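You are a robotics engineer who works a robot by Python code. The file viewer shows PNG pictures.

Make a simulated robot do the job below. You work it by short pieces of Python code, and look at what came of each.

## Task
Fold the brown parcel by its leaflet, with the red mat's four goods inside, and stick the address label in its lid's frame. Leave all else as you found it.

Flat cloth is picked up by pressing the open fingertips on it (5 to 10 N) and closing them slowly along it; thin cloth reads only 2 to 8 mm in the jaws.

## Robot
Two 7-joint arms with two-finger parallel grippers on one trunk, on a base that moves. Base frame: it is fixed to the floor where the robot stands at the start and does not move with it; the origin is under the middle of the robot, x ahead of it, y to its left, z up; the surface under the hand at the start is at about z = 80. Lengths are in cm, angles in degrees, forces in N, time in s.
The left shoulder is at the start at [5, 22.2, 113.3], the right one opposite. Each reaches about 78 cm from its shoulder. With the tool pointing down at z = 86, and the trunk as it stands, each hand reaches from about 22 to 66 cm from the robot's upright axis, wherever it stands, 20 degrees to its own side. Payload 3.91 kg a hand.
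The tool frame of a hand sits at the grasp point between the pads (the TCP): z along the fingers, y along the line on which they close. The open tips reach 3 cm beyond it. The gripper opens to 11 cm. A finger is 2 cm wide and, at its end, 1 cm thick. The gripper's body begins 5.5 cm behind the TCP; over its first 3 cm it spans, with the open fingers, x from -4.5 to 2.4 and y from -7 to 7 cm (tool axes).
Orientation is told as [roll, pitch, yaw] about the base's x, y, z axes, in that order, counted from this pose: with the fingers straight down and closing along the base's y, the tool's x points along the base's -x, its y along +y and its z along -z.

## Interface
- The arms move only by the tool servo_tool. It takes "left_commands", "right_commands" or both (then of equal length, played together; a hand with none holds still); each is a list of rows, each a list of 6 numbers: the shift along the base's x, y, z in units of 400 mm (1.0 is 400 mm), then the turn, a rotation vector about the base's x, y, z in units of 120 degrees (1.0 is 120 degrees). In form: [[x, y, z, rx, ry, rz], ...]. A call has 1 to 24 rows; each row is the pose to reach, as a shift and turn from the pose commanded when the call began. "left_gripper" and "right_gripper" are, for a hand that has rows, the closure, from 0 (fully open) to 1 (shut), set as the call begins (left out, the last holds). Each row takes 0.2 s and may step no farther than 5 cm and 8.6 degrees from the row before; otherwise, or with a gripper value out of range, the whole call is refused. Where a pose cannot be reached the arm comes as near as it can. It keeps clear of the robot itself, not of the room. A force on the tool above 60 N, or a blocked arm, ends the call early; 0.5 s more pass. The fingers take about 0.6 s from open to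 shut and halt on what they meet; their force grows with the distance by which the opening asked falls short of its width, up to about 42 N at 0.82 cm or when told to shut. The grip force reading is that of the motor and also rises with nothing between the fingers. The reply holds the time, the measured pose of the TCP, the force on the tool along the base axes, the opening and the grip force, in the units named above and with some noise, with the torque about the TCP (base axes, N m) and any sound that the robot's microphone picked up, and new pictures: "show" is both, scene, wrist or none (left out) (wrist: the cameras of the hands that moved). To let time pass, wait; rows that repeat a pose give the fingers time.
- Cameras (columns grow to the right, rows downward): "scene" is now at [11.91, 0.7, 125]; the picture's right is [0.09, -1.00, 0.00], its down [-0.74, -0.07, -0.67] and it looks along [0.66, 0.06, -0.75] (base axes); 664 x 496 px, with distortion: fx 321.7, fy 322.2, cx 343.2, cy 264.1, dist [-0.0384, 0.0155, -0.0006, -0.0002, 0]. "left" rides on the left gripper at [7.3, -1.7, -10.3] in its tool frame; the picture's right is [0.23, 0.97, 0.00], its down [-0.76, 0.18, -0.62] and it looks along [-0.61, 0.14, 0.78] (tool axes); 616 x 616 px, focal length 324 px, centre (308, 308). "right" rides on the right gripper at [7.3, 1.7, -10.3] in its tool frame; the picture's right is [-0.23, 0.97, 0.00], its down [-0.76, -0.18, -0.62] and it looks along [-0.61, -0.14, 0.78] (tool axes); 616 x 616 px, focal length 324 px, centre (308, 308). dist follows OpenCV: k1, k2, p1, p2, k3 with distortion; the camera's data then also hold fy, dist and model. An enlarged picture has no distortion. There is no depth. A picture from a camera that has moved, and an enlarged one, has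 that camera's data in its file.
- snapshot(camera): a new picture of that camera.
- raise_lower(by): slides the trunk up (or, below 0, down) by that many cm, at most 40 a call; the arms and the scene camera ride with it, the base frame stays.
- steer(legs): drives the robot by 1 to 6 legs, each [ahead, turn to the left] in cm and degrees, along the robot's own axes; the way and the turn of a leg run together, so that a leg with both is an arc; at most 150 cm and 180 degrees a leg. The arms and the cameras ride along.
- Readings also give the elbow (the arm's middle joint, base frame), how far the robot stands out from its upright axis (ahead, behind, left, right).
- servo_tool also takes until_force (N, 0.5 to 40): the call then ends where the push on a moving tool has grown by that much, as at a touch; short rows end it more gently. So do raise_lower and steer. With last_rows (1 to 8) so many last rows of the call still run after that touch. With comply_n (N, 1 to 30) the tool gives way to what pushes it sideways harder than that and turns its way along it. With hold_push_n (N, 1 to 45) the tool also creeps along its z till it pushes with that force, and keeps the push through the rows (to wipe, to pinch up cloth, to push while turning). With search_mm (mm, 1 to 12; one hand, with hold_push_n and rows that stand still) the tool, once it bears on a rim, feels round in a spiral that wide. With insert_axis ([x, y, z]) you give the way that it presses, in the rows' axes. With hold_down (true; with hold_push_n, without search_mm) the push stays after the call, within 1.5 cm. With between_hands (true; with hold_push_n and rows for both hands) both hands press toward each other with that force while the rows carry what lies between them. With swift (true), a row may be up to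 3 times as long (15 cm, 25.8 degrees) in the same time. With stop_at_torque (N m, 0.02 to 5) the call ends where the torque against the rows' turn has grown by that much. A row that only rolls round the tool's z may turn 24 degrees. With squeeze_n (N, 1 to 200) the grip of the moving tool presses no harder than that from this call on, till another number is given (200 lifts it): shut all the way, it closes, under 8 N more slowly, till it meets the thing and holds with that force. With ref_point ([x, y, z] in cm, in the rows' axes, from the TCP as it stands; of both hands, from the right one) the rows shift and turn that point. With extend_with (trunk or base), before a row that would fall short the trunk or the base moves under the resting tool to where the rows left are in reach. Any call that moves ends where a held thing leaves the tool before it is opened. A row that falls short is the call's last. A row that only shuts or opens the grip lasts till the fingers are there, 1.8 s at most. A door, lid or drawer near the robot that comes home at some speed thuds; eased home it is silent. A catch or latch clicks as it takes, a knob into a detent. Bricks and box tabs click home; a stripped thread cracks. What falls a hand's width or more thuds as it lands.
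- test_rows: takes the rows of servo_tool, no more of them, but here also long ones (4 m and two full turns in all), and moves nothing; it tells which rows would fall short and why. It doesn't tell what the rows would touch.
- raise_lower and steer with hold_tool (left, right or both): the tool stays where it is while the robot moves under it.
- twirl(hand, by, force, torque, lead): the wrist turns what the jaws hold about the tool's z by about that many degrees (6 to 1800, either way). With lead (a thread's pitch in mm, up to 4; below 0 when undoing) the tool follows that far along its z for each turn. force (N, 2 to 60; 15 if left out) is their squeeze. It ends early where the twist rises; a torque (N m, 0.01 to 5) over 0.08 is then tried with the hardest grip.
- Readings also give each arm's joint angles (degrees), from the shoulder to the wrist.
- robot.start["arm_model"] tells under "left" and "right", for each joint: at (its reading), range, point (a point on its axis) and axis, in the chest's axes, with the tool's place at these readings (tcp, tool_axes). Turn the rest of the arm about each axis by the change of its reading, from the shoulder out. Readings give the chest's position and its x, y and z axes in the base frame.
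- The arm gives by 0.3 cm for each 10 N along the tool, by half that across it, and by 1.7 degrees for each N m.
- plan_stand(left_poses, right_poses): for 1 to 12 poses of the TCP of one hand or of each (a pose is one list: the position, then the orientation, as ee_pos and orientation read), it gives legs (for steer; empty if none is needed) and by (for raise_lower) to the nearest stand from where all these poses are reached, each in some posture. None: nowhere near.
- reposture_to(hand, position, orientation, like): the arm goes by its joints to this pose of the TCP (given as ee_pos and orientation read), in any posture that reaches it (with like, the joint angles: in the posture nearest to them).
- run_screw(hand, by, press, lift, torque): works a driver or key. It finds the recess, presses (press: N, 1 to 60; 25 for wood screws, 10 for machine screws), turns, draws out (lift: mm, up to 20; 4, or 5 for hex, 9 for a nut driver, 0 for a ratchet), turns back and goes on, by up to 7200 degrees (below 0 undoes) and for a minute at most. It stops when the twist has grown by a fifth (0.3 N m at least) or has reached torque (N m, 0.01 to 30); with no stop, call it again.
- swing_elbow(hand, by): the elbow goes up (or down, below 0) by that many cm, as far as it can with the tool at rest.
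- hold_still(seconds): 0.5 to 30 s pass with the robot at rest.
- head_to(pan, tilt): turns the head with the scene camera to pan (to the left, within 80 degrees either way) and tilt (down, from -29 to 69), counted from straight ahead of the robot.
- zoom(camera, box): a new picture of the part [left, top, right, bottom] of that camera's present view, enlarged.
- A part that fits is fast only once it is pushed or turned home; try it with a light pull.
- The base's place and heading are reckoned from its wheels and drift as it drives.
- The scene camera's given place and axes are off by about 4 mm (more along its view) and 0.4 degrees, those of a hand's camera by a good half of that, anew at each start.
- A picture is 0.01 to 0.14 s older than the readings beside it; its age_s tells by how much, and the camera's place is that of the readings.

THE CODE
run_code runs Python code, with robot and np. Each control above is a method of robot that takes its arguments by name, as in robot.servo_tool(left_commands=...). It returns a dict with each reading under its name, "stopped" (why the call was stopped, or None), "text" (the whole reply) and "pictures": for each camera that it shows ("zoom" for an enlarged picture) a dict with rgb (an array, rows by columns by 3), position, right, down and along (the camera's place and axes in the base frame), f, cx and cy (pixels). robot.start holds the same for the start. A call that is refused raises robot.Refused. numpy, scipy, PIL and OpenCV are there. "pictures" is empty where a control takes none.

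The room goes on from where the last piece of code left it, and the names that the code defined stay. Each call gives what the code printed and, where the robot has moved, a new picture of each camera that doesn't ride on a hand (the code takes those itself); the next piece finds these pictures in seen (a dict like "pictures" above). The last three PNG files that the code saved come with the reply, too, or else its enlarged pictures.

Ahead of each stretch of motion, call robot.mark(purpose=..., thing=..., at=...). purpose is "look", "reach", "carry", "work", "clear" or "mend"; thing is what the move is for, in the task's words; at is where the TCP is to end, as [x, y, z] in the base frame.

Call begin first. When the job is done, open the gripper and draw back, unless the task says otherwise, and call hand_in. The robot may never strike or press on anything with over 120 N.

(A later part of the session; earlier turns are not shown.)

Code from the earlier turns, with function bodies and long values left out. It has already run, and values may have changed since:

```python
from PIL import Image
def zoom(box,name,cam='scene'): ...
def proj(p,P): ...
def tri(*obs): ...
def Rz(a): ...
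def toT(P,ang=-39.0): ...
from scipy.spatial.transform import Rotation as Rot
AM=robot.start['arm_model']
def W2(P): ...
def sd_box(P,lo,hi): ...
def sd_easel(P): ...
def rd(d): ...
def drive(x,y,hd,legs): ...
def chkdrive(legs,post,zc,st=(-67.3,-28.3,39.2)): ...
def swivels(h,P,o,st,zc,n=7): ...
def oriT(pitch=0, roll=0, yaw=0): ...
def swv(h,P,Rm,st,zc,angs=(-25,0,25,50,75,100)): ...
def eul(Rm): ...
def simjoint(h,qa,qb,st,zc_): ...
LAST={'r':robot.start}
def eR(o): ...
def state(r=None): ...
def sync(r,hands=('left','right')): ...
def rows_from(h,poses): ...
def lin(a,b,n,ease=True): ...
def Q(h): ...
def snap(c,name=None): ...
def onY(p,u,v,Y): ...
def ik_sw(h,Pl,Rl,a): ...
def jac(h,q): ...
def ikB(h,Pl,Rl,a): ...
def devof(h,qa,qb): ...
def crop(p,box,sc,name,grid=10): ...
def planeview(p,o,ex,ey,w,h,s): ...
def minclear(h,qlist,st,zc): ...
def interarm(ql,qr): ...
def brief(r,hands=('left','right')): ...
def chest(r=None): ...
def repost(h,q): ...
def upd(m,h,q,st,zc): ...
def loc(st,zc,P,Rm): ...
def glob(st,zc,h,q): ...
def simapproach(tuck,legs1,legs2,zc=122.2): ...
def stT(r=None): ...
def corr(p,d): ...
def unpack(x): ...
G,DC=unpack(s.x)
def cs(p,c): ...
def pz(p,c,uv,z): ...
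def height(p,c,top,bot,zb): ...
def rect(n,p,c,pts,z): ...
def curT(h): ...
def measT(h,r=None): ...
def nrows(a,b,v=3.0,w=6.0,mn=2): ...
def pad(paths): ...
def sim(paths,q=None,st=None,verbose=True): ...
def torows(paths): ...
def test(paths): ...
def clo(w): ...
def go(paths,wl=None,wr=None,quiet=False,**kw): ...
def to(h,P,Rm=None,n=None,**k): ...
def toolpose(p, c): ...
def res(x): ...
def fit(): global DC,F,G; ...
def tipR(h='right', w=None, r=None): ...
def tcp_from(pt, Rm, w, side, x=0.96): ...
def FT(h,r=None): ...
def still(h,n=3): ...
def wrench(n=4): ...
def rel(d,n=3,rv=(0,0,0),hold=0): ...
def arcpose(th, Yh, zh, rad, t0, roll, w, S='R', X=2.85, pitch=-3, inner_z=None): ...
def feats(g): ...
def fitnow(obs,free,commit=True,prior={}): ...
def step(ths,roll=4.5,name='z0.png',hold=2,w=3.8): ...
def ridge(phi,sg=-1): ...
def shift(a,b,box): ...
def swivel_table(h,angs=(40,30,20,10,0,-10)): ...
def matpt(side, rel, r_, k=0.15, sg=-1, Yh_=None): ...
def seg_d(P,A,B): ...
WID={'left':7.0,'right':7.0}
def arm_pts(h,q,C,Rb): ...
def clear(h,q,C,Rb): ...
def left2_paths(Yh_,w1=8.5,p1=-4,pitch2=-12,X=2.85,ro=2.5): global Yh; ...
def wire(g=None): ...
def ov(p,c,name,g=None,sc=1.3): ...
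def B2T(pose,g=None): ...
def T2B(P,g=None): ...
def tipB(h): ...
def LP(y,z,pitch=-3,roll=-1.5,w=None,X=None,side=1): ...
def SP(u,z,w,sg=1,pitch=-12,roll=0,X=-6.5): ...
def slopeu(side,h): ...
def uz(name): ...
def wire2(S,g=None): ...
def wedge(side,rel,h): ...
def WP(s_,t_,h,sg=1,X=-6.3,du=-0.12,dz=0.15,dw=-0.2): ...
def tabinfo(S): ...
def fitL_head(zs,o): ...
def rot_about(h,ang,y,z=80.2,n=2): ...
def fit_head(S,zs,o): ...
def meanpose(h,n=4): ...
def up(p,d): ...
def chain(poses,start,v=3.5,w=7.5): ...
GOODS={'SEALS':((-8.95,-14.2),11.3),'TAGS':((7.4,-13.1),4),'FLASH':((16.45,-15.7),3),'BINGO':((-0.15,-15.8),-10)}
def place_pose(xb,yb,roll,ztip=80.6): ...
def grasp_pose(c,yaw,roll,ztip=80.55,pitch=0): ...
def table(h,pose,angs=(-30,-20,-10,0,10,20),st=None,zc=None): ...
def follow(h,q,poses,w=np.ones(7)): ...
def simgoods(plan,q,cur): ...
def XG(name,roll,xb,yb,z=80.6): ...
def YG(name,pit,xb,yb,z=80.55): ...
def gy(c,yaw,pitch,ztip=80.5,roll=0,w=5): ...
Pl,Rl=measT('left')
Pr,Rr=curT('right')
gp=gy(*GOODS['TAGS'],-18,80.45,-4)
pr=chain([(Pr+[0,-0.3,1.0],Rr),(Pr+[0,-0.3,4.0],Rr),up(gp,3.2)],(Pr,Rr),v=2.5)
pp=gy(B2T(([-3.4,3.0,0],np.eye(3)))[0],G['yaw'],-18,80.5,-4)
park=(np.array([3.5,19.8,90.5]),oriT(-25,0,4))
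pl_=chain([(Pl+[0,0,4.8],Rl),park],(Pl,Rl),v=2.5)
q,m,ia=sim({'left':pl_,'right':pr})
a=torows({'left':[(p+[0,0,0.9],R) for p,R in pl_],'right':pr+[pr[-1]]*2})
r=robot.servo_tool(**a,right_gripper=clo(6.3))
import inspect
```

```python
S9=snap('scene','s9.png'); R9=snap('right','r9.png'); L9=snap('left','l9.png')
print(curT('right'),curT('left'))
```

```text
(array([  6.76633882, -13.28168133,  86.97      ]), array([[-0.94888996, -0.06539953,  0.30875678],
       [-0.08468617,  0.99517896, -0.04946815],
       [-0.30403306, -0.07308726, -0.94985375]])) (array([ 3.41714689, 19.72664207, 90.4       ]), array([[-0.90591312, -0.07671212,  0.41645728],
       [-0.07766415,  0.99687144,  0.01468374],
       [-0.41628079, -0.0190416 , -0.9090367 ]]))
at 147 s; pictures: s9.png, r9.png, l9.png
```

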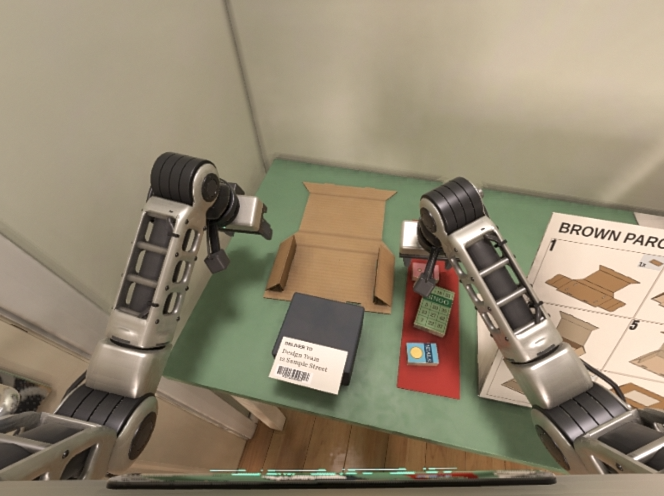

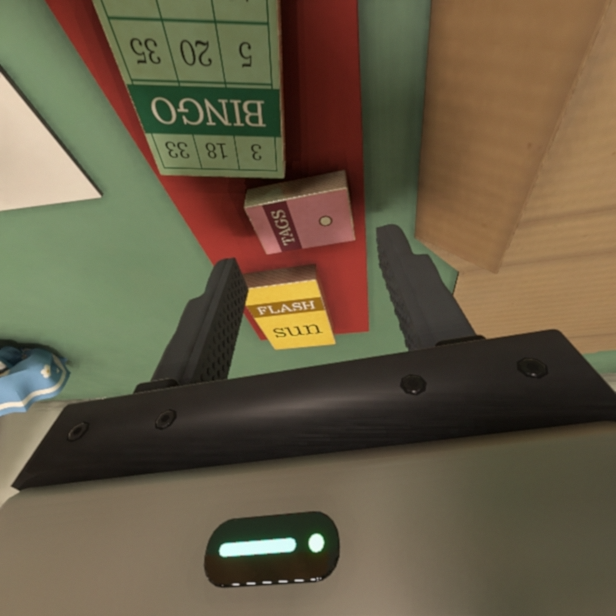

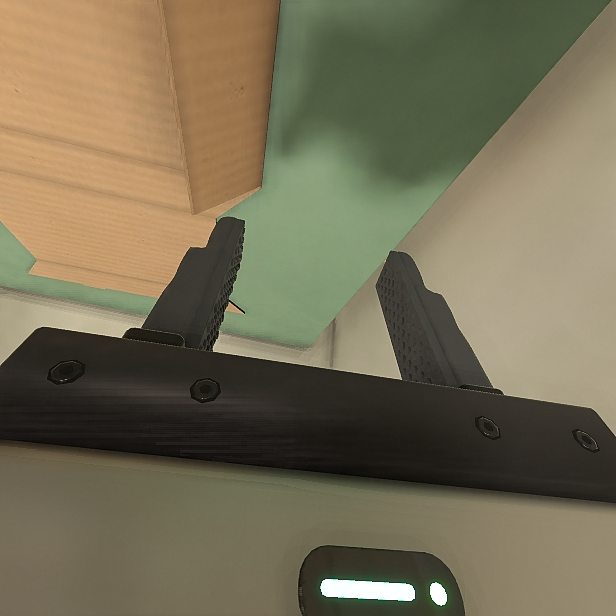

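```python
import os,glob as gl
print(os.getcwd(), sorted(gl.glob('*.png'),key=os.path.getmtime))
for uv in [(245,206),(347,187),(355,240),(266,254)]: print(pz(R9,'r',uv,81.68).round(2))
for uv in [(160,176),(279,177)]: print('bingo',pz(R9,'r',uv,81.68).round(2))
for uv in [(243,287),(317,278),(335,344),(276,350)]: print('flash',pz(R9,'r',uv,81.68).round(2))
z=zoom((220,150,400,330),'z.png','right')
```

```text
/workdir/runs/start0 ['left.png', 'right.png', 's.png', 't0.png', 't2.png', 't1.png', 'h.png', 'e.png', 'z.png', 't.png', 'o2.png', 'l.png', 'o1.png', 'z0.png', 'z1.png', 'r.png', 'z2.png', 's9.png', 'r9.png', 'l9.png']
[  5.9  -16.29  81.68]
[  5.55 -11.44  81.68]
[  8.9  -11.17  81.68]
[  9.27 -16.14  81.68]
bingo [  3.81 -19.45  81.68]
bingo [  4.61 -14.35  81.68]
flash [ 12.04 -18.38  81.68]
flash [ 11.82 -13.58  81.68]
flash [ 20.88 -13.17  81.68]
flash [ 21.29 -18.38  81.68]
at 147 s; pictures: z.png
```

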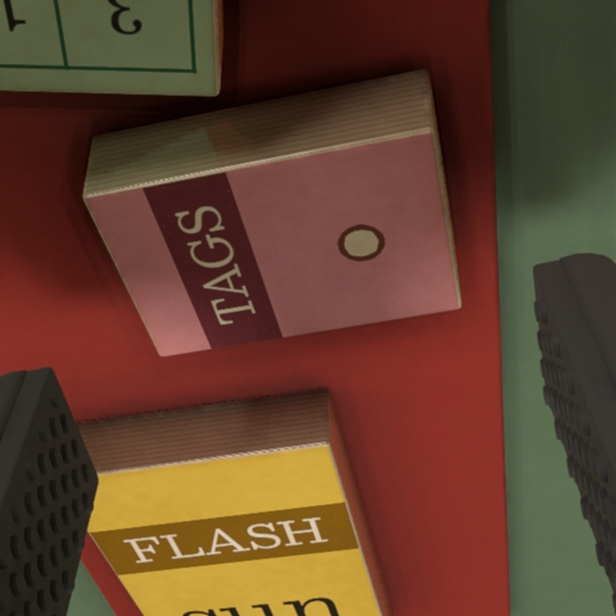

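```python
GOODS['TAGS']=((7.38,-13.68),4.0); GOODS['FLASH']=((16.5,-15.85),2.6)
gp=gy(*GOODS['TAGS'],-18,80.47,-4)
a=to('right',*gp,n=3)
q,m,ia=sim({'right':a})
if m['reasel']>0.8:
    robot.mark(purpose='reach',thing='TAGS box on the red mat',at=list(W2(gp[0])))
    r=go({'right':a})
    r=go({'right':still('right',1)},wr=0,squeeze_n=15)
    R9=snap('right','r9.png')
```

```text
sim {'reasel': 0.8} inter 18.1 err 0.0 {'right': ([15.0, 12.0, -26.0, 100.0, 4.0, -96.0, 34.0], [-20.0, -31.0, 94.0])}
right T [  6.72 -13.53  83.83] o [-4.0, -18.1, -33.6] F [-0.5  0.3  0.1] w 6.34 g 0.1 q [15.0, 12.0, -26.0, 100.0, 4.0, -96.0, 34.0] elb [-21. -31.  94.]
stopped None t 147.9 []
right T [  6.72 -13.54  83.84] o [-3.9, -18.0, -33.7] F [ 0.4 -0.3  0. ] w 4.97 g 12.6 q [15.0, 12.0, -26.0, 100.0, 4.0, -96.0, 34.0] elb [-21. -31.  94.]
stopped None t 149.3 []
at 149 s; pictures: scene, r9.png
```

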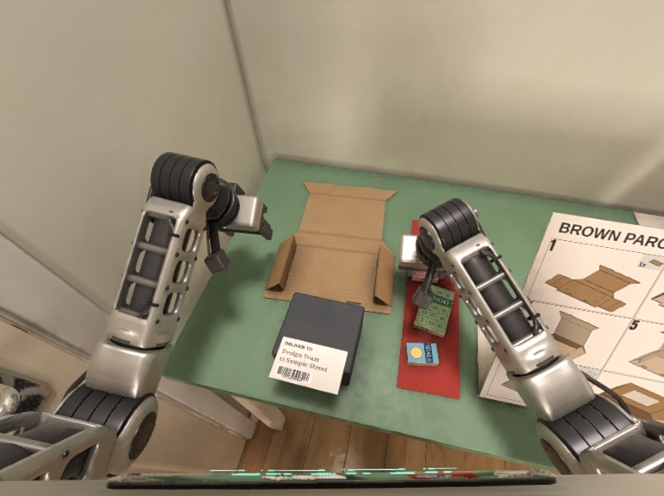

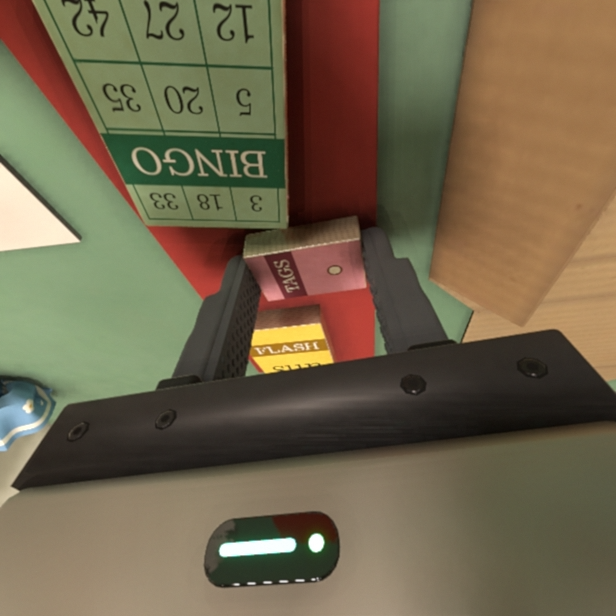

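```python
pp=gy(B2T(([-3.4,3.0,0],np.eye(3)))[0],G['yaw'],-18,80.53,-4)
def arc(a,b,h1,h2,v=3.5,cut=1.2):
    # up, over, down with rounded corners
    A=up(a,h1); B=up(b,h2); d=B[0]-A[0]; u=d/np.linalg.norm(d)
    rv=Rot.from_matrix(b[1]@a[1].T).as_rotvec()
    Ri=lambda t: Rot.from_rotvec(rv*t).as_matrix()@a[1]
    L=np.linalg.norm(d)
    return [up(a,h1-cut),(A[0]+u*cut*1.5,Ri(cut*1.5/L)),(B[0]-u*cut*1.5,Ri(1-cut*1.5/L)),up(b,h2-cut)]
cur=curT('right')
a=chain(arc(cur,pp,5.0,4.2)+[up(pp,1.5)],cur)
q,m,ia=sim({'right':a}); print(len(a))
if m['reasel']>0.7 and ia>1:
    robot.mark(purpose='carry',thing='TAGS box into the parcel',at=list(W2(pp[0])))
    r=go({'right':a})
    R9=snap('right','r9.png')
```

```text
sim {'reasel': 1.1, 'rblock': 3.6} inter -0.7 err 0.0 {'right': ([35.0, -14.0, -43.0, 67.0, -3.0, -94.0, 52.0], [-16.0, -16.0, 100.0])}
10
at 149 s; pictures: none, as the robot has not moved
```

```python
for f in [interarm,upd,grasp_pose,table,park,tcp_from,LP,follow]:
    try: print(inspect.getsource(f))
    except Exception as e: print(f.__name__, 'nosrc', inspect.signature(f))
print(Q('left'),Q('right'))
```

```text
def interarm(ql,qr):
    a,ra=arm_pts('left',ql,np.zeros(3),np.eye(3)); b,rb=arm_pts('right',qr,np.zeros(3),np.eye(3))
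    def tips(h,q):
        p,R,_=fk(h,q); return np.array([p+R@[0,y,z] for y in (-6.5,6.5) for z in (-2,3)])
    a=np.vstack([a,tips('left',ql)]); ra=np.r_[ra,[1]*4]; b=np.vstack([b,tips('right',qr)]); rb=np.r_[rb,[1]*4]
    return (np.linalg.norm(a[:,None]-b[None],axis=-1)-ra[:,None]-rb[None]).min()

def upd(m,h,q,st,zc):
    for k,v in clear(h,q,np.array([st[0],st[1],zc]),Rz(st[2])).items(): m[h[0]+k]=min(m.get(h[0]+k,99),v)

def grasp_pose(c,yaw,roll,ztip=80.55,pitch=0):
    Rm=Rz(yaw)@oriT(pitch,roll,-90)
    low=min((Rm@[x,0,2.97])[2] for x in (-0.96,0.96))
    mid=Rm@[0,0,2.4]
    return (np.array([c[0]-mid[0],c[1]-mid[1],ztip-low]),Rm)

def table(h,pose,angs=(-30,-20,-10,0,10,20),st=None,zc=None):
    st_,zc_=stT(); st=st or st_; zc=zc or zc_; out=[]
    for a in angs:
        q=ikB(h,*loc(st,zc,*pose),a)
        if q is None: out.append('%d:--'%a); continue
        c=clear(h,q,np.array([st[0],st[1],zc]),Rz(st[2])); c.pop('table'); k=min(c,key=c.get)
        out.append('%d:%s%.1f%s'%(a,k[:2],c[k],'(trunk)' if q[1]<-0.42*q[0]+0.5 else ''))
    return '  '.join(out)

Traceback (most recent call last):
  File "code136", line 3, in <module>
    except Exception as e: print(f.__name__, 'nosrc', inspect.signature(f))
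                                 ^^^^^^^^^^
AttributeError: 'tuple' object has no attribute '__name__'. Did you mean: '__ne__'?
at 149 s; pictures: none, as the robot has not moved
```

```python
print(Q('left'),Q('right'))
```

```text
[ 19.1   7.7 -14.  103.9  10.6 -95.7   8.7] [ 15.1  11.7 -26.1 100.5   4.  -96.   34.2]
at 149 s; pictures: none, as the robot has not moved
```

```python
print(WID, AM['right']['range'], stT(), [glob(*stT(),h,Q(h))[1] for h in ('left','right')] if True else None)
def Bp(x,y,z=0): return B2T(([x,y,z],np.eye(3)))[0]
def carry(a,b,h1,h2,end=0): return chain(arc(a,b,h1,h2)+[up(b,end)],a)
pT=gy(Bp(-5.6,-3.9),G['yaw'],-18,80.53,-4)
cur=curT('right')
q,m,ia=sim({'right':carry(cur,pT,5.0,4.6)})
gS=gy(*GOODS['SEALS'],-15,80.5); pS=gy(Bp(-9.3,-3.9),G['yaw'],-15,80.55)
q,m,ia=sim({'right':carry(pT,gS,4.6,4.6)},q=q)
q,m,ia=sim({'right':carry(gS,pS,5,4.6)},q=q)
gB=gy(*GOODS['BINGO'],-17,80.5); pB=gy(Bp(-5.9,2.85),G['yaw'],-17,80.55)
q,m,ia=sim({'right':carry(pS,gB,4.6,4.6)},q=q); qB=q
for lp in [((-8,20,92),-25),((-12,20,92),-25),((-10,20,90),-30),((-6,21,94),-35)]:
    print(lp)
    L=to('left',lp[0],oriT(lp[1],0,4),n=6)
    q,m,ia=sim({'right':carry(gB,pB,5,4.6),'left':L},q=qB)
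    gF=grasp_pose(*GOODS['FLASH'],-20); pF=place_pose(-5.9,2.6,-20,81.95)
    q,m,ia=sim({'right':carry(pB,gF,4.6,4.6)},q=q)
    q,m,ia=sim({'right':carry(gF,pF,5,3.2)},q=q)
```

```text
{'left': 6.3, 'right': 6.3} [[-66.0, 170.0], [-23.0, 147.0], [-147.0, 147.0], [2.0, 144.0], [-164.0, 164.0], [-115.0, 115.0], [-172.0, 172.0]] ((np.float64(-40.67499672969282), np.float64(-7.563064262551119), np.float64(12.857740952988916)), np.float64(122.23)) [array([[-0.90552334, -0.07639301,  0.41736276],
       [-0.0775005 ,  0.99688964,  0.01432081],
       [-0.41715847, -0.01937794, -0.90862734]]), array([[-0.94683066, -0.07268555,  0.31341713],
       [-0.08906943,  0.99529193, -0.03825603],
       [-0.30916167, -0.06413813, -0.94884487]])]
sim {'reasel': 1.1, 'rblock': 2.0} inter 4.8 err 0.0 {'right': ([23.0, -5.0, -39.0, 86.0, -6.0, -97.0, 46.0], [-19.0, -21.0, 96.0])}
sim {'reasel': 3.4, 'rblock': 4.7} inter 4.8 err 0.0 {'right': ([-8.0, 19.0, -33.0, 128.0, 2.0, -99.0, 39.0], [-31.0, -37.0, 94.0])}
sim {'reasel': 3.5, 'rblock': 1.3} inter 5.7 err 0.0 {'right': ([17.0, -4.0, -38.0, 93.0, -4.0, -99.0, 46.0], [-22.0, -22.0, 94.0])}
sim {'reasel': 1.0, 'rblock': 4.4} inter 5.7 err 0.0 {'right': ([2.0, 12.0, -24.0, 116.0, -1.0, -101.0, 48.0], [-27.0, -33.0, 93.0])}
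((-8, 20, 92), -25)
sim {'reasel': 1.0, 'rblock': 2.2, 'lwall': 3.3, 'lhandle': 0.3} inter 2.2 err 0.0 {'right': ([29.0, -12.0, -43.0, 74.0, -2.0, -92.0, 53.0], [-18.0, -18.0, 98.0]), 'left': ([1.0, 13.0, -9.0, 130.0, 14.0, -103.0, 9.0], [-40.0, 22.0, 93.0])}
sim {'reasel': 2.2} inter 2.2 err 0.0 {'right': ([44.0, -6.0, -9.0, 49.0, -17.0, -100.0, 109.0], [-10.0, -20.0, 102.0])}
sim {'reasel': 2.2, 'rblock': 3.9} inter 2.9 err 0.0 {'right': ([56.0, -23.0, -59.0, 31.0, 26.0, -100.0, 147.0], [-12.0, -10.0, 108.0])}
((-12, 20, 92), -25)
sim {'reasel': 1.0, 'rblock': 2.2, 'lwall': 3.3, 'lhandle': 0.3} inter 3.2 err 0.0 {'right': ([29.0, -12.0, -43.0, 74.0, -2.0, -92.0, 53.0], [-18.0, -18.0, 98.0]), 'left': ([-7.0, 15.0, -7.0, 138.0, 15.0, -102.0, 10.0], [-44.0, 22.0, 93.0])}
sim {'reasel': 2.2} inter 4.0 err 0.0 {'right': ([44.0, -6.0, -9.0, 49.0, -17.0, -100.0, 109.0], [-10.0, -20.0, 102.0])}
sim {'reasel': 2.2, 'rblock': 3.9} inter 6.5 err 0.0 {'right': ([56.0, -23.0, -59.0, 31.0, 26.0, -100.0, 147.0], [-12.0, -10.0, 108.0])}
((-10, 20, 90), -30)
sim {'reasel': 1.0, 'rblock': 2.2, 'lwall': 3.5, 'lhandle': 0.5} inter 2.8 err 0.0 {'right': ([29.0, -12.0, -43.0, 74.0, -2.0, -92.0, 53.0], [-18.0, -18.0, 98.0]), 'left': ([-10.0, 15.0, -8.0, 133.0, 13.0, -91.0, 9.0], [-45.0, 22.0, 94.0])}
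sim {'reasel': 2.2} inter 3.7 err 0.0 {'right': ([44.0, -6.0, -9.0, 49.0, -17.0, -100.0, 109.0], [-10.0, -20.0, 102.0])}
sim {'reasel': 2.2, 'rblock': 3.9} inter 4.7 err 0.0 {'right': ([56.0, -23.0, -59.0, 31.0, 26.0, -100.0, 147.0], [-12.0, -10.0, 108.0])}
((-6, 21, 94), -35)
sim {'reasel': 1.0, 'rblock': 2.2, 'lwall': 3.0, 'lhandle': -0.1} inter 1.0 err 0.0 {'right': ([29.0, -12.0, -43.0, 74.0, -2.0, -92.0, 53.0], [-18.0, -18.0, 98.0]), 'left': ([-1.0, 14.0, -6.0, 132.0, 15.0, -93.0, 8.0], [-41.0, 22.0, 93.0])}
sim {'reasel': 2.2} inter 1.8 err 0.0 {'right': ([44.0, -6.0, -9.0, 49.0, -17.0, -100.0, 109.0], [-10.0, -20.0, 102.0])}
sim {'reasel': 2.2, 'rblock': 3.9} inter 1.5 err 0.0 {'right': ([56.0, -23.0, -59.0, 31.0, 26.0, -100.0, 147.0], [-12.0, -10.0, 108.0])}
at 149 s; pictures: none, as the robot has not moved
```

```python
cur=curT('right'); a=carry(cur,pT,5.0,4.6,1.0)
robot.mark(purpose='carry',thing='TAGS box into the parcel',at=list(W2(pT[0])))
r=go({'right':a})
R9=snap('right','r9.png')
```

```text
right T [ 4.82 -5.31 88.41] o [-4.4, -18.1, -33.5] F [ 0.3 -1.  -0.4] w 2.85 g 0.0 q [22.0, 1.0, -33.0, 99.0, -2.0, -106.0, 40.0] elb [-19. -24.  95.]
stopped stopped in row 7 (right hand): the held thing left the tool; the commanded pose is now the measured one t 151.1 ['stopped in row 7 (right hand): the held thing left the tool; the commanded pose is now the measured one']
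at 152 s; pictures: scene, r9.png
```

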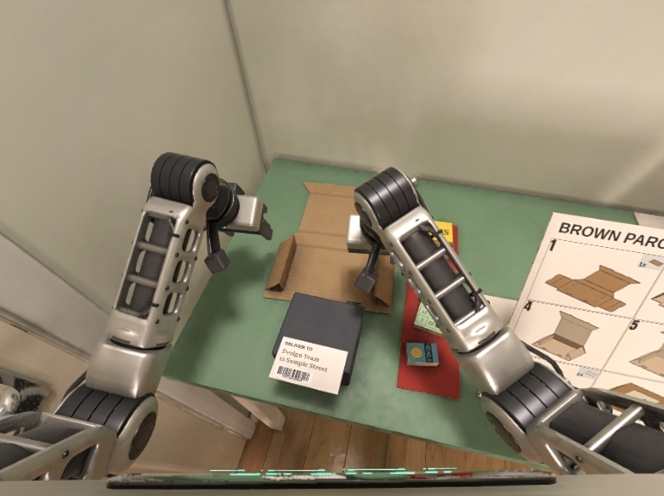

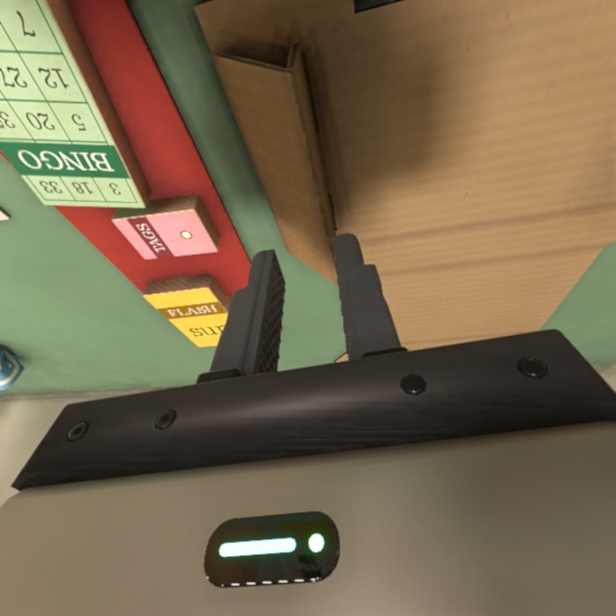

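```python
z1=zoom((90,170,250,330),'z1.png','right'); z2=zoom((230,215,390,375),'z2.png','right')
for uv in [(112,220),(194,209),(219,250),(143,259)]: print(pz(R9,'r',uv,81.68).round(2))
print(r['text'])
```

```text
[  5.33 -16.47  81.68]
[  5.22 -11.53  81.68]
[  8.49 -11.37  81.68]
[  8.63 -16.58  81.68]
t: 151.1
left_ee_pos: [85.05, -6.86, 90.39]
left_orientation: [-1.2, -24.6, -34.1]
left_wrist_force: [-0.1, 0.7, -1.0]
left_moment: [0.02, -0.01, 0.01]
left_gripper_width: 6.19
left_grasp_force: 0.1
left_joint angles: [19.1, 7.7, -14.0, 103.9, 10.6, -95.7, 8.7]
left_elbow: [59.68, 15.45, 94.85]
right_ee_pos: [70.41, -27.16, 88.41]
right_orientation: [-4.4, -18.1, -33.5]
right_wrist_force: [-0.4, -0.9, -0.4]
right_moment: [0.0, 0.01, 0.03]
right_gripper_width: 2.85
right_grasp_force: 0.0
right_joint angles: [22.2, 0.6, -33.4, 98.8, -2.5, -106.1, 39.6]
right_elbow: [40.23, -27.22, 95.19]
right joints allow a turn about the tool's z of: [30.0, -270.0]
trunk travel left (down, up): [-46.4, 1.8]
robot x, y, heading: [33.92, -0.66, -26.2]
stands out: [51.7, 29.3, 31.2, 29.3]
chest position: [33.61, -0.31, 122.23]
chest axes: [[0.8977, -0.4407, 0.0], [0.4407, 0.8977, 0.0003], [-0.0001, -0.0002, 1.0]]
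head pan, tilt: [-0.1, 55.1]
stopped in row 7 (right hand): the held thing left the tool; the commanded pose is now the measured one
at 153 s; pictures: z1.png, z2.png
```

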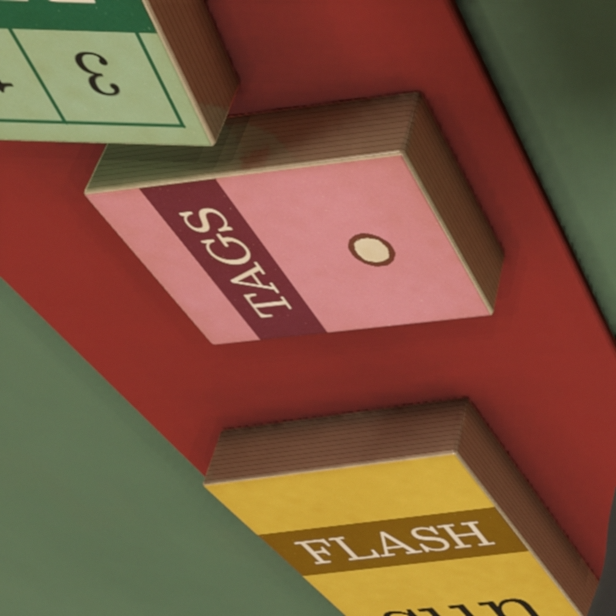

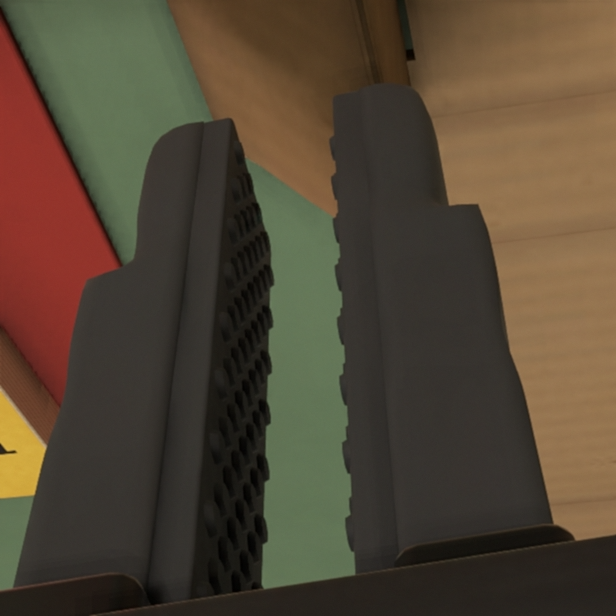

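```python
def vheight(p,c,bot,top,z0):
    B=pz(p,c,bot,z0); best=min(((np.linalg.norm(pz(p,c,top,z)[:2]-B[:2]),z) for z in np.arange(z0,z0+4,0.01)))
    return B.round(2),round(best[1],2),round(best[0],2)
for z0 in (80.1,80.3):
    print('TAGS',vheight(z1,'r',(416,92),(403,153),z0),vheight(z1,'r',(504,262),(494,314),z0))
    print('FLASH',vheight(z1,'r',(468,398),(455,453),z0),vheight(z1,'r',(222,430),(205,483),z0))
    print('BINGO',vheight(z1,'r',(239,85),(213,146),z0))
# triangulate TAGS' top corners between the earlier (hover) zoom and this one
P,Rm=measT('right'); w=2.85
pts=[W2(P+Rm@[a*0.96,b*(w/2+0.05),2.97]) for a in (1,-1) for b in (1,-1)]
print(proj(cs(z2,'r'),np.array(pts)).round(0))
print(z is not None, z['position'])
```

```text
TAGS (array([  5.43, -11.71,  80.1 ]), np.float64(81.42), np.float64(0.06)) (array([  8.98, -11.68,  80.1 ]), np.float64(81.31), np.float64(0.01))
FLASH (array([ 12.47, -13.74,  80.1 ]), np.float64(81.46), np.float64(0.03)) (array([ 12.78, -19.17,  80.1 ]), np.float64(81.43), np.float64(0.02))
BINGO (array([  4.95, -14.27,  80.1 ]), np.float64(81.46), np.float64(0.01))
TAGS (array([  5.29, -11.61,  80.3 ]), np.float64(81.6), np.float64(0.06)) (array([  8.8 , -11.57,  80.3 ]), np.float64(81.49), np.float64(0.01))
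FLASH (array([ 12.24, -13.61,  80.3 ]), np.float64(81.65), np.float64(0.03)) (array([ 12.55, -18.97,  80.3 ]), np.float64(81.61), np.float64(0.02))
BINGO (array([  4.81, -14.14,  80.3 ]), np.float64(81.64), np.float64(0.01))
[[397.  80.]
 [153. 130.]
 [423. 217.]
 [196. 260.]]
True [ 59.88 -26.97  94.29]
at 153 s; pictures: none, as the robot has not moved
```

```python
for name,a,b in [('FLASH top',(331,446),(455,453)),('FLASH bot',(328,392),(468,398)),('BINGO top',(218,95),(213,146))]:
    X,e=tri((cs(z,'r'),*a),(cs(z1,'r'),*b)); print(name,toT(X).round(2),e)
P,Rm=gp
for b in (1,-1):
    print([ (P+Rm@[a*0.96,b*2.5,2.97]).round(2) for a in (1,-1)])
```

```text
FLASH top [ 12.21 -13.64  81.6 ] [0.04, 0.04]
FLASH bot [ 12.38 -13.7   80.14] [0.03, 0.03]
BINGO top [  4.78 -14.17  81.6 ] [0.04, 0.04]
[array([  6.48, -11.3 ,  80.53]), array([  8.29, -11.13,  81.12])]
[array([  6.82, -16.28,  80.88]), array([  8.64, -16.11,  81.47])]
at 153 s; pictures: none, as the robot has not moved
```

```python
GOODS['TAGS']=((7.02,-14.03),0.3)
for uv in [(86,191),(403,153),(494,314),(213,344)]: print(pz(z1,'r',uv,81.52).round(2))
cur=curT('right')
for pit in (-8,-11,-14,-18):
    g_=gy(*GOODS['TAGS'],pit,80.28,0)
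    print(pit,table('right',g_))
    sim({'right':chain([up(g_,3.5),g_],cur)})
swivel_table('right')
```

```text
[  5.42 -16.57  81.52]
[  5.39 -11.61  81.52]
[  8.77 -11.55  81.52]
[  8.84 -16.59  81.52]
-8 -30:ea3.0(trunk)  -20:ea3.0(trunk)  -10:ea2.8(trunk)  0:ea1.4  10:ea0.1  20:ea-1.2
sim {'reasel': -0.6} inter 13.0 err 0.0 {'right': ([18.0, 8.0, -20.0, 95.0, 10.0, -102.0, 33.0], [-19.0, -29.0, 95.0])}
-11 -30:ea3.0(trunk)  -20:ea3.0(trunk)  -10:ea3.0(trunk)  0:ea1.8  10:ea0.4  20:ea-0.8
sim {'reasel': -0.3} inter 13.0 err 0.0 {'right': ([16.0, 9.0, -20.0, 97.0, 8.0, -100.0, 33.0], [-20.0, -30.0, 94.0])}
-14 -30:ea3.0(trunk)  -20:ea3.0(trunk)  -10:ea3.0(trunk)  0:ea2.1  10:ea0.9  20:ea-0.3
sim {'reasel': 0.1} inter 13.0 err 0.0 {'right': ([15.0, 10.0, -21.0, 99.0, 7.0, -98.0, 35.0], [-21.0, -30.0, 94.0])}
-18 -30:ea3.0(trunk)  -20:ea3.0(trunk)  -10:ea3.0(trunk)  0:ea2.5  10:ea1.3  20:ea0.3
sim {'reasel': 0.5} inter 13.0 err 0.0 {'right': ([13.0, 11.0, -23.0, 102.0, 5.0, -94.0, 36.0], [-22.0, -31.0, 94.0])}
40 [  36.   15.  -53.   99.   20. -103.   60.] [-11.9 -30.2  99.3] {'easel': 1.6}
30 [  30.   10.  -45.   99.   12. -105.   53.] [-14.4 -28.4  97.3] {'easel': 2.9}
20 [  25.    5.  -38.   99.    3. -106.   45.] [-17.  -26.2  95.9] {'easel': 4.4}
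10 [  21.   -2.  -31.   99.   -6. -106.   37.] [-19.4 -23.7  95. ] {}
0 [  17.   -8.  -25.   99.  -14. -104.   29.] [-21.8 -20.9  94.7] {}
-10 [  14.  -15.  -18.   99.  -22. -102.   21.] [-24. -18.  95.] {}
at 153 s; pictures: none, as the robot has not moved
```

```python
GOODS['TAGS']=((7.12,-14.08),0.4)
gp=gy(*GOODS['TAGS'],-20,80.28,0); cur=curT('right')
a=chain([(up(gp,4.0)[0]+[0,1.5,0],gp[1]),up(gp,2.5),gp],cur); q,m,ia=sim({'right':a})
if m['reasel']>0.55:
    robot.mark(purpose='mend',thing='TAGS box on the red mat',at=list(W2(gp[0])))
    r=go({'right':a},wr=6.3)
    R9=snap('right','r9.png')
```

```text
sim {'reasel': 0.7} inter 12.5 err 0.0 {'right': ([12.0, 12.0, -24.0, 103.0, 4.0, -93.0, 37.0], [-22.0, -31.0, 94.0])}
right T [  6.37 -14.08  83.47] o [-0.2, -20.1, -38.3] F [ 1.1 -1.   0.5] w 6.31 g 0.0 q [12.0, 11.0, -23.0, 103.0, 3.0, -93.0, 36.0] elb [-22. -31.  94.]
stopped None t 153.9 []
at 154 s; pictures: scene, r9.png
```

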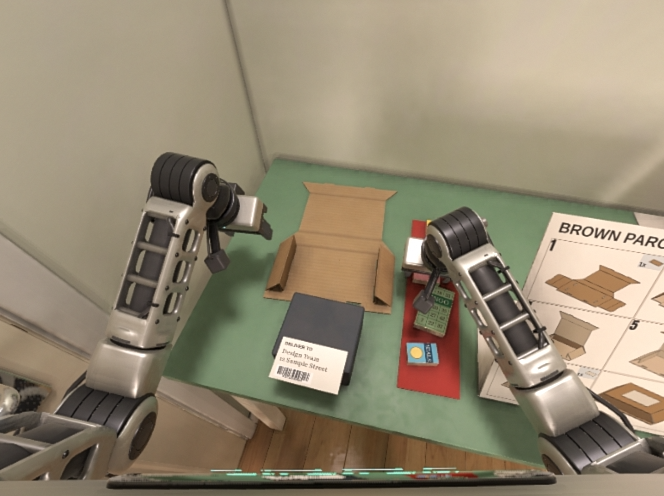

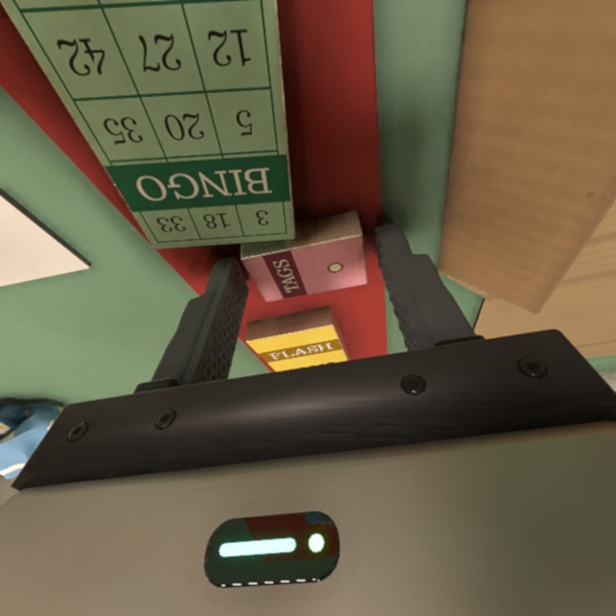

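```python
r=go({'right':still('right',2)},wr=0,squeeze_n=25)
R9=snap('right'); z1=zoom((220,180,400,360),'z1.png','right')
```

```text
right T [  6.28 -14.05  83.46] o [-0.1, -20.2, -38.3] F [ 0.3 -0.1  0.5] w 4.9 g 24.3 q [12.0, 11.0, -23.0, 103.0, 3.0, -93.0, 36.0] elb [-22. -31.  94.]
stopped None t 155.1 []
at 155 s; pictures: scene, z1.png
```

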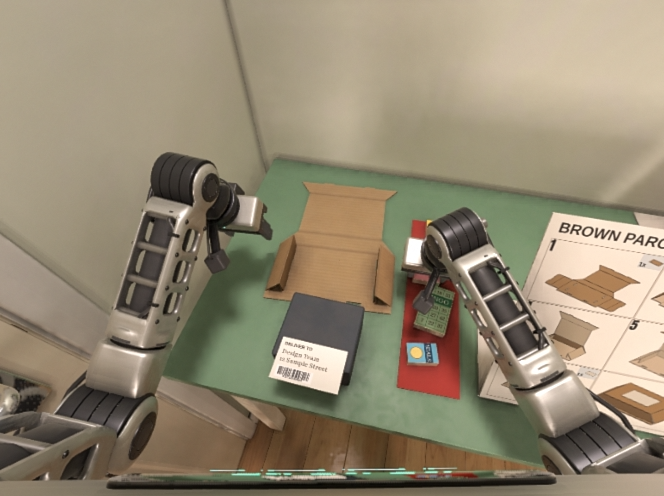

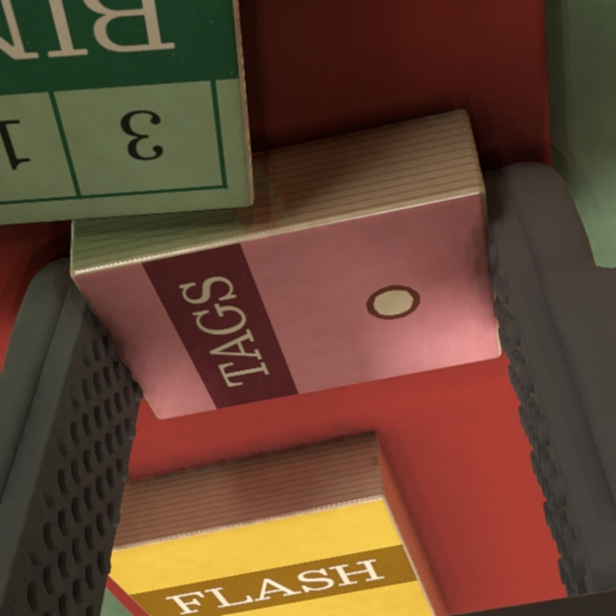

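```python
pT=gy(Bp(-5.6,-3.8),G['yaw'],-20,80.48,0)
cur=curT('right'); a=[up(cur,0.6)]+chain(arc(cur,pT,5.0,4.8)+[up(pT,1.2)],up(cur,0.6),v=2.8)
q,m,ia=sim({'right':a})
robot.mark(purpose='carry',thing='TAGS box into the parcel',at=list(W2(pT[0])))
r=go({'right':a})
R9=snap('right','r9.png')
```

```text
sim {'reasel': 0.9, 'rblock': 2.7} inter 5.1 err 0.0 {'right': ([20.0, -5.0, -37.0, 90.0, -6.0, -95.0, 45.0], [-20.0, -22.0, 95.0])}
right T [ 3.65  0.28 84.81] o [-0.2, -20.0, -34.9] F [ 0.8 -0.2 -0.4] w 4.9 g 24.9 q [20.0, -5.0, -37.0, 90.0, -6.0, -96.0, 45.0] elb [-20. -22.  95.]
stopped None t 157.6 []
at 158 s; pictures: scene, r9.png
```

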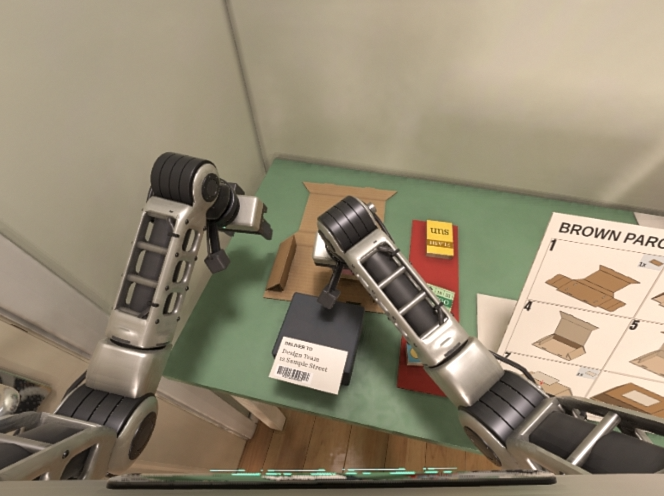

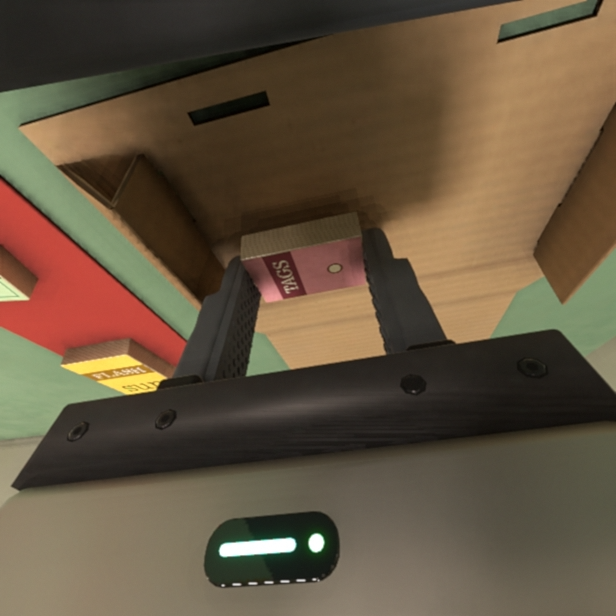

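```python
r=go({'right':to('right',*up(pT,-0.03),n=2)},until_force=4)
r=go({'right':still('right',1)},wr=5.55)
GOODS['SEALS']=((-8.95,-14.3),11.3)
gS=gy(*GOODS['SEALS'],-15,80.28); cur=curT('right')
a=chain(arc(cur,gS,4.8,4.4)+[up(gS,2.6)],cur); q,m,ia=sim({'right':a})
if m['reasel']>0.8:
    robot.mark(purpose='reach',thing='SEALS box on the red mat',at=list(W2(gS[0])))
    r=go({'right':a[:2]},quiet=True)
    r=go({'right':a[2:]},wr=6.5)
    R9=snap('right','r9.png')
```

```text
right T [ 3.63  0.39 83.66] o [-0.2, -20.0, -34.9] F [ 0.6 -0.1  0. ] w 4.9 g 24.3 q [20.0, -4.0, -38.0, 89.0, -6.0, -94.0, 46.0] elb [-20. -22.  95.]
stopped None t 158.4 []
right T [ 3.61  0.42 83.64] o [-0.2, -20.0, -34.9] F [-0.5  0.4 -0.4] w 5.61 g 0.1 q [20.0, -5.0, -38.0, 88.0, -6.0, -94.0, 46.0] elb [-20. -22.  95.]
stopped None t 158.9 []
sim {'reasel': 3.4, 'rblock': 3.3} inter 5.0 err 0.0 {'right': ([-7.0, 18.0, -32.0, 132.0, 2.0, -104.0, 38.0], [-31.0, -36.0, 94.0])}
right T [ -9.58 -14.39  86.05] o [0.1, -15.2, -27.9] F [ 0.2  0.8 -0.7] w 6.51 g 0.0 q [-7.0, 18.0, -32.0, 133.0, 2.0, -104.0, 38.0] elb [-31. -37.  94.]
stopped None t 161.6 []
at 162 s; pictures: scene, r9.png
```

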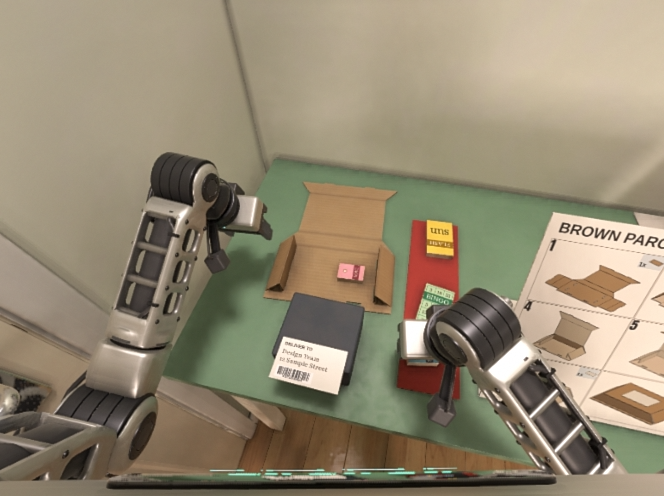

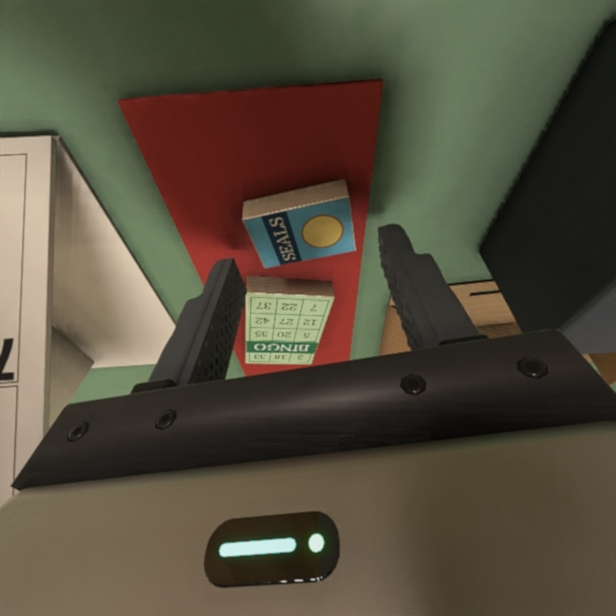

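```python
z1=zoom((220,160,380,320),'z1.png','right'); z2=zoom((220,260,350,390),'z2.png','right')
def rect(p,c,uvs,z):
    P=np.array([pz(p,c,uv,z) for uv in uvs]); print(P.round(2).tolist())
    # order: near-right(-Y), near-left, far-left, far-right
    dy=(P[1]-P[0]+P[2]-P[3])/2; dx=(P[3]-P[0]+P[2]-P[1])/2
    print('centre',P.mean(0).round(2),'Ylen',np.linalg.norm(dy).round(2),'Xlen',np.linalg.norm(dx).round(2),'yaw',np.degrees(np.arctan2(-dy[0],dy[1])).round(1),np.degrees(np.arctan2(dx[1],dx[0])).round(1))
    return P.mean(0)
rect(R9,'r',[(242,220),(349,197),(356,250),(264,268)],81.52)
rect(R9,'r',[(247,292),(334,297),(311,364),(246,363)],81.6)
```

```text
[[-10.01, -17.14, 81.52], [-10.93, -12.19, 81.52], [-7.67, -11.54, 81.52], [-6.73, -16.53, 81.52]]
centre [ -8.83 -14.35  81.52] Ylen 5.05 Xlen 3.33 yaw 10.6 10.9
[[-4.88, -17.77, 81.6], [-3.88, -12.55, 81.6], [4.99, -14.08, 81.6], [4.03, -19.36, 81.6]]
centre [ 6.000e-02 -1.594e+01  8.160e+01] Ylen 5.34 Xlen 9.03 yaw -10.6 -10.0
at 162 s; pictures: z1.png, z2.png
```

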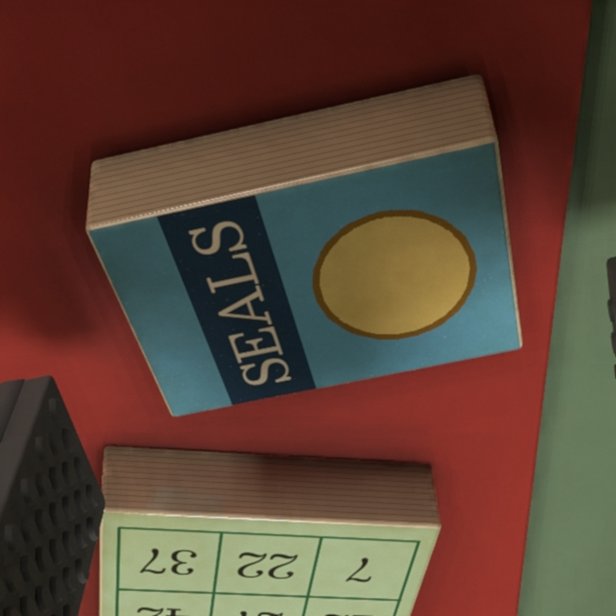

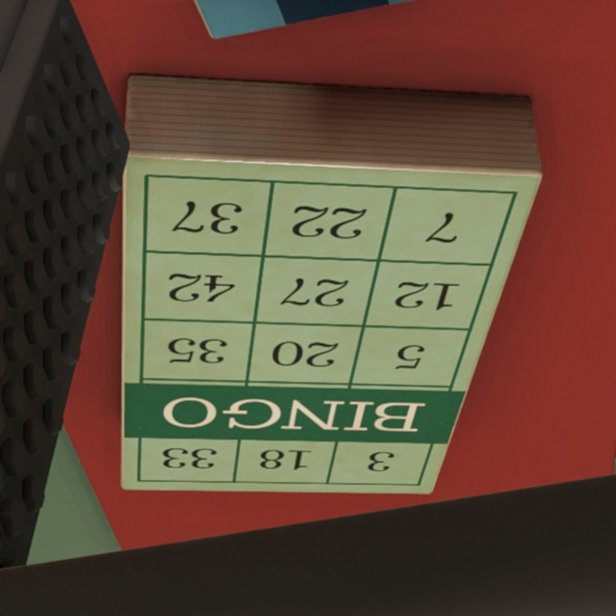

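```python
GOODS['SEALS']=((-8.85,-14.35),10.8); GOODS['BINGO']=((0.05,-15.94),-10.2)
gS=gy(*GOODS['SEALS'],-15,80.28); pS=gy(Bp(-9.3,-3.8),G['yaw'],-15,80.46)
r=go({'right':to('right',*gS,n=2)})
r=go({'right':still('right',1)},wr=0,squeeze_n=25)
if 4.7<r['right_gripper_width']<5.2:
    cur=curT('right'); a=[up(cur,0.6)]+chain(arc(cur,pS,5.0,4.8)+[up(pS,1.7)],up(cur,0.6),v=3.0)
    q,m,ia=sim({'right':a})
    if min(m.values())>0.9:
        robot.mark(purpose='carry',thing='SEALS box into the parcel',at=list(W2(pS[0])))
        r=go({'right':a})
R9=snap('right','r9.png')
```

```text
right T [ -9.54 -14.45  83.58] o [0.0, -15.0, -28.2] F [-0.  -2.1  3. ] w 6.52 g 0.3 q [-9.0, 19.0, -32.0, 128.0, 1.0, -98.0, 39.0] elb [-32. -37.  94.]
stopped None t 162.4 []
right T [ -9.52 -14.44  83.58] o [0.0, -15.1, -28.2] F [ 0.  -1.   3.6] w 4.9 g 22.8 q [-9.0, 19.0, -32.0, 128.0, 1.0, -98.0, 39.0] elb [-32. -37.  94.]
stopped None t 163.3 []
sim {'reasel': 3.2, 'rblock': 2.7} inter 5.5 err 0.0 {'right': ([18.0, -5.0, -38.0, 95.0, -4.0, -102.0, 46.0], [-22.0, -22.0, 95.0])}
right T [ 0.18  0.12 85.42] o [0.0, -15.0, -35.0] F [-0.2 -0.5 -0.2] w 4.9 g 23.2 q [18.0, -6.0, -37.0, 95.0, -5.0, -102.0, 45.0] elb [-22. -22.  95.]
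stopped None t 165.9 []
at 166 s; pictures: scene, r9.png
```

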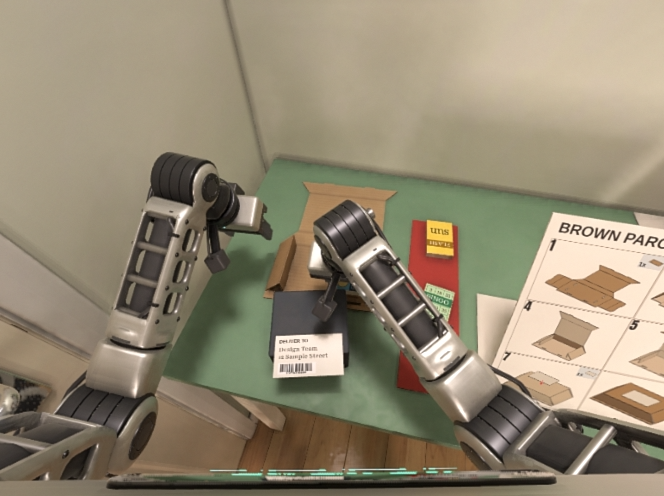

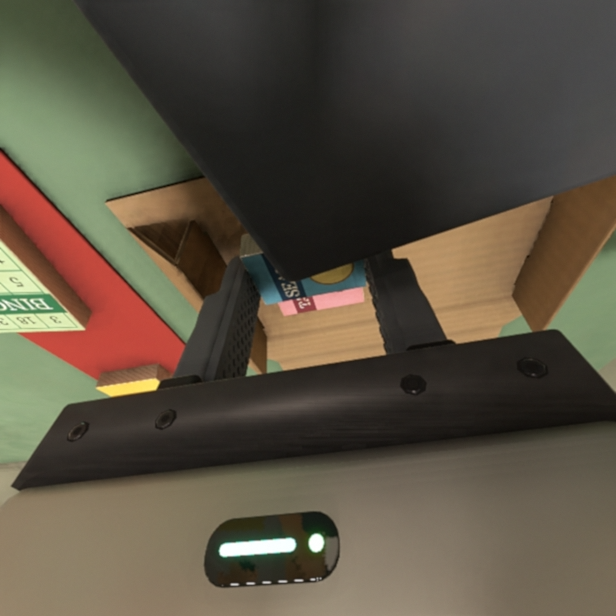

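```python
S10=snap('scene'); z1=zoom((250,240,410,400),'z1.png')
im=Image.fromarray(np.asarray(S9['rgb']).astype('uint8')).crop((250,240,410,400)).resize((640,640),Image.LANCZOS); im.save('z0.png')
print(r['text'])
```

```text
t: 165.9
left_ee_pos: [85.06, -6.82, 90.39]
left_orientation: [-1.2, -24.6, -34.1]
left_wrist_force: [0.7, -0.3, -1.3]
left_moment: [-0.05, 0.0, 0.01]
left_gripper_width: 6.19
left_grasp_force: 0.1
left_joint angles: [19.1, 7.7, -14.0, 103.9, 10.6, -95.7, 8.7]
left_elbow: [59.68, 15.45, 94.85]
right_ee_pos: [70.21, -20.02, 85.42]
right_orientation: [0.0, -15.0, -35.0]
right_wrist_force: [-0.5, -0.3, -0.2]
right_moment: [-0.03, 0.02, -0.02]
right_gripper_width: 4.9
right_grasp_force: 23.2
right_joint angles: [17.6, -5.9, -37.2, 95.0, -5.0, -102.2, 45.1]
right_elbow: [39.45, -23.45, 94.58]
right joints allow a turn about the tool's z of: [0.0, -280.0]
trunk travel left (down, up): [-46.4, 1.8]
robot x, y, heading: [33.93, -0.65, -26.2]
stands out: [51.7, 29.3, 31.2, 29.3]
chest position: [33.63, -0.29, 122.23]
chest axes: [[0.8977, -0.4406, 0.0], [0.4406, 0.8977, 0.0], [0.0, 0.0, 1.0]]
head pan, tilt: [0.0, 55.1]
at 166 s; pictures: z1.png, z0.png
```

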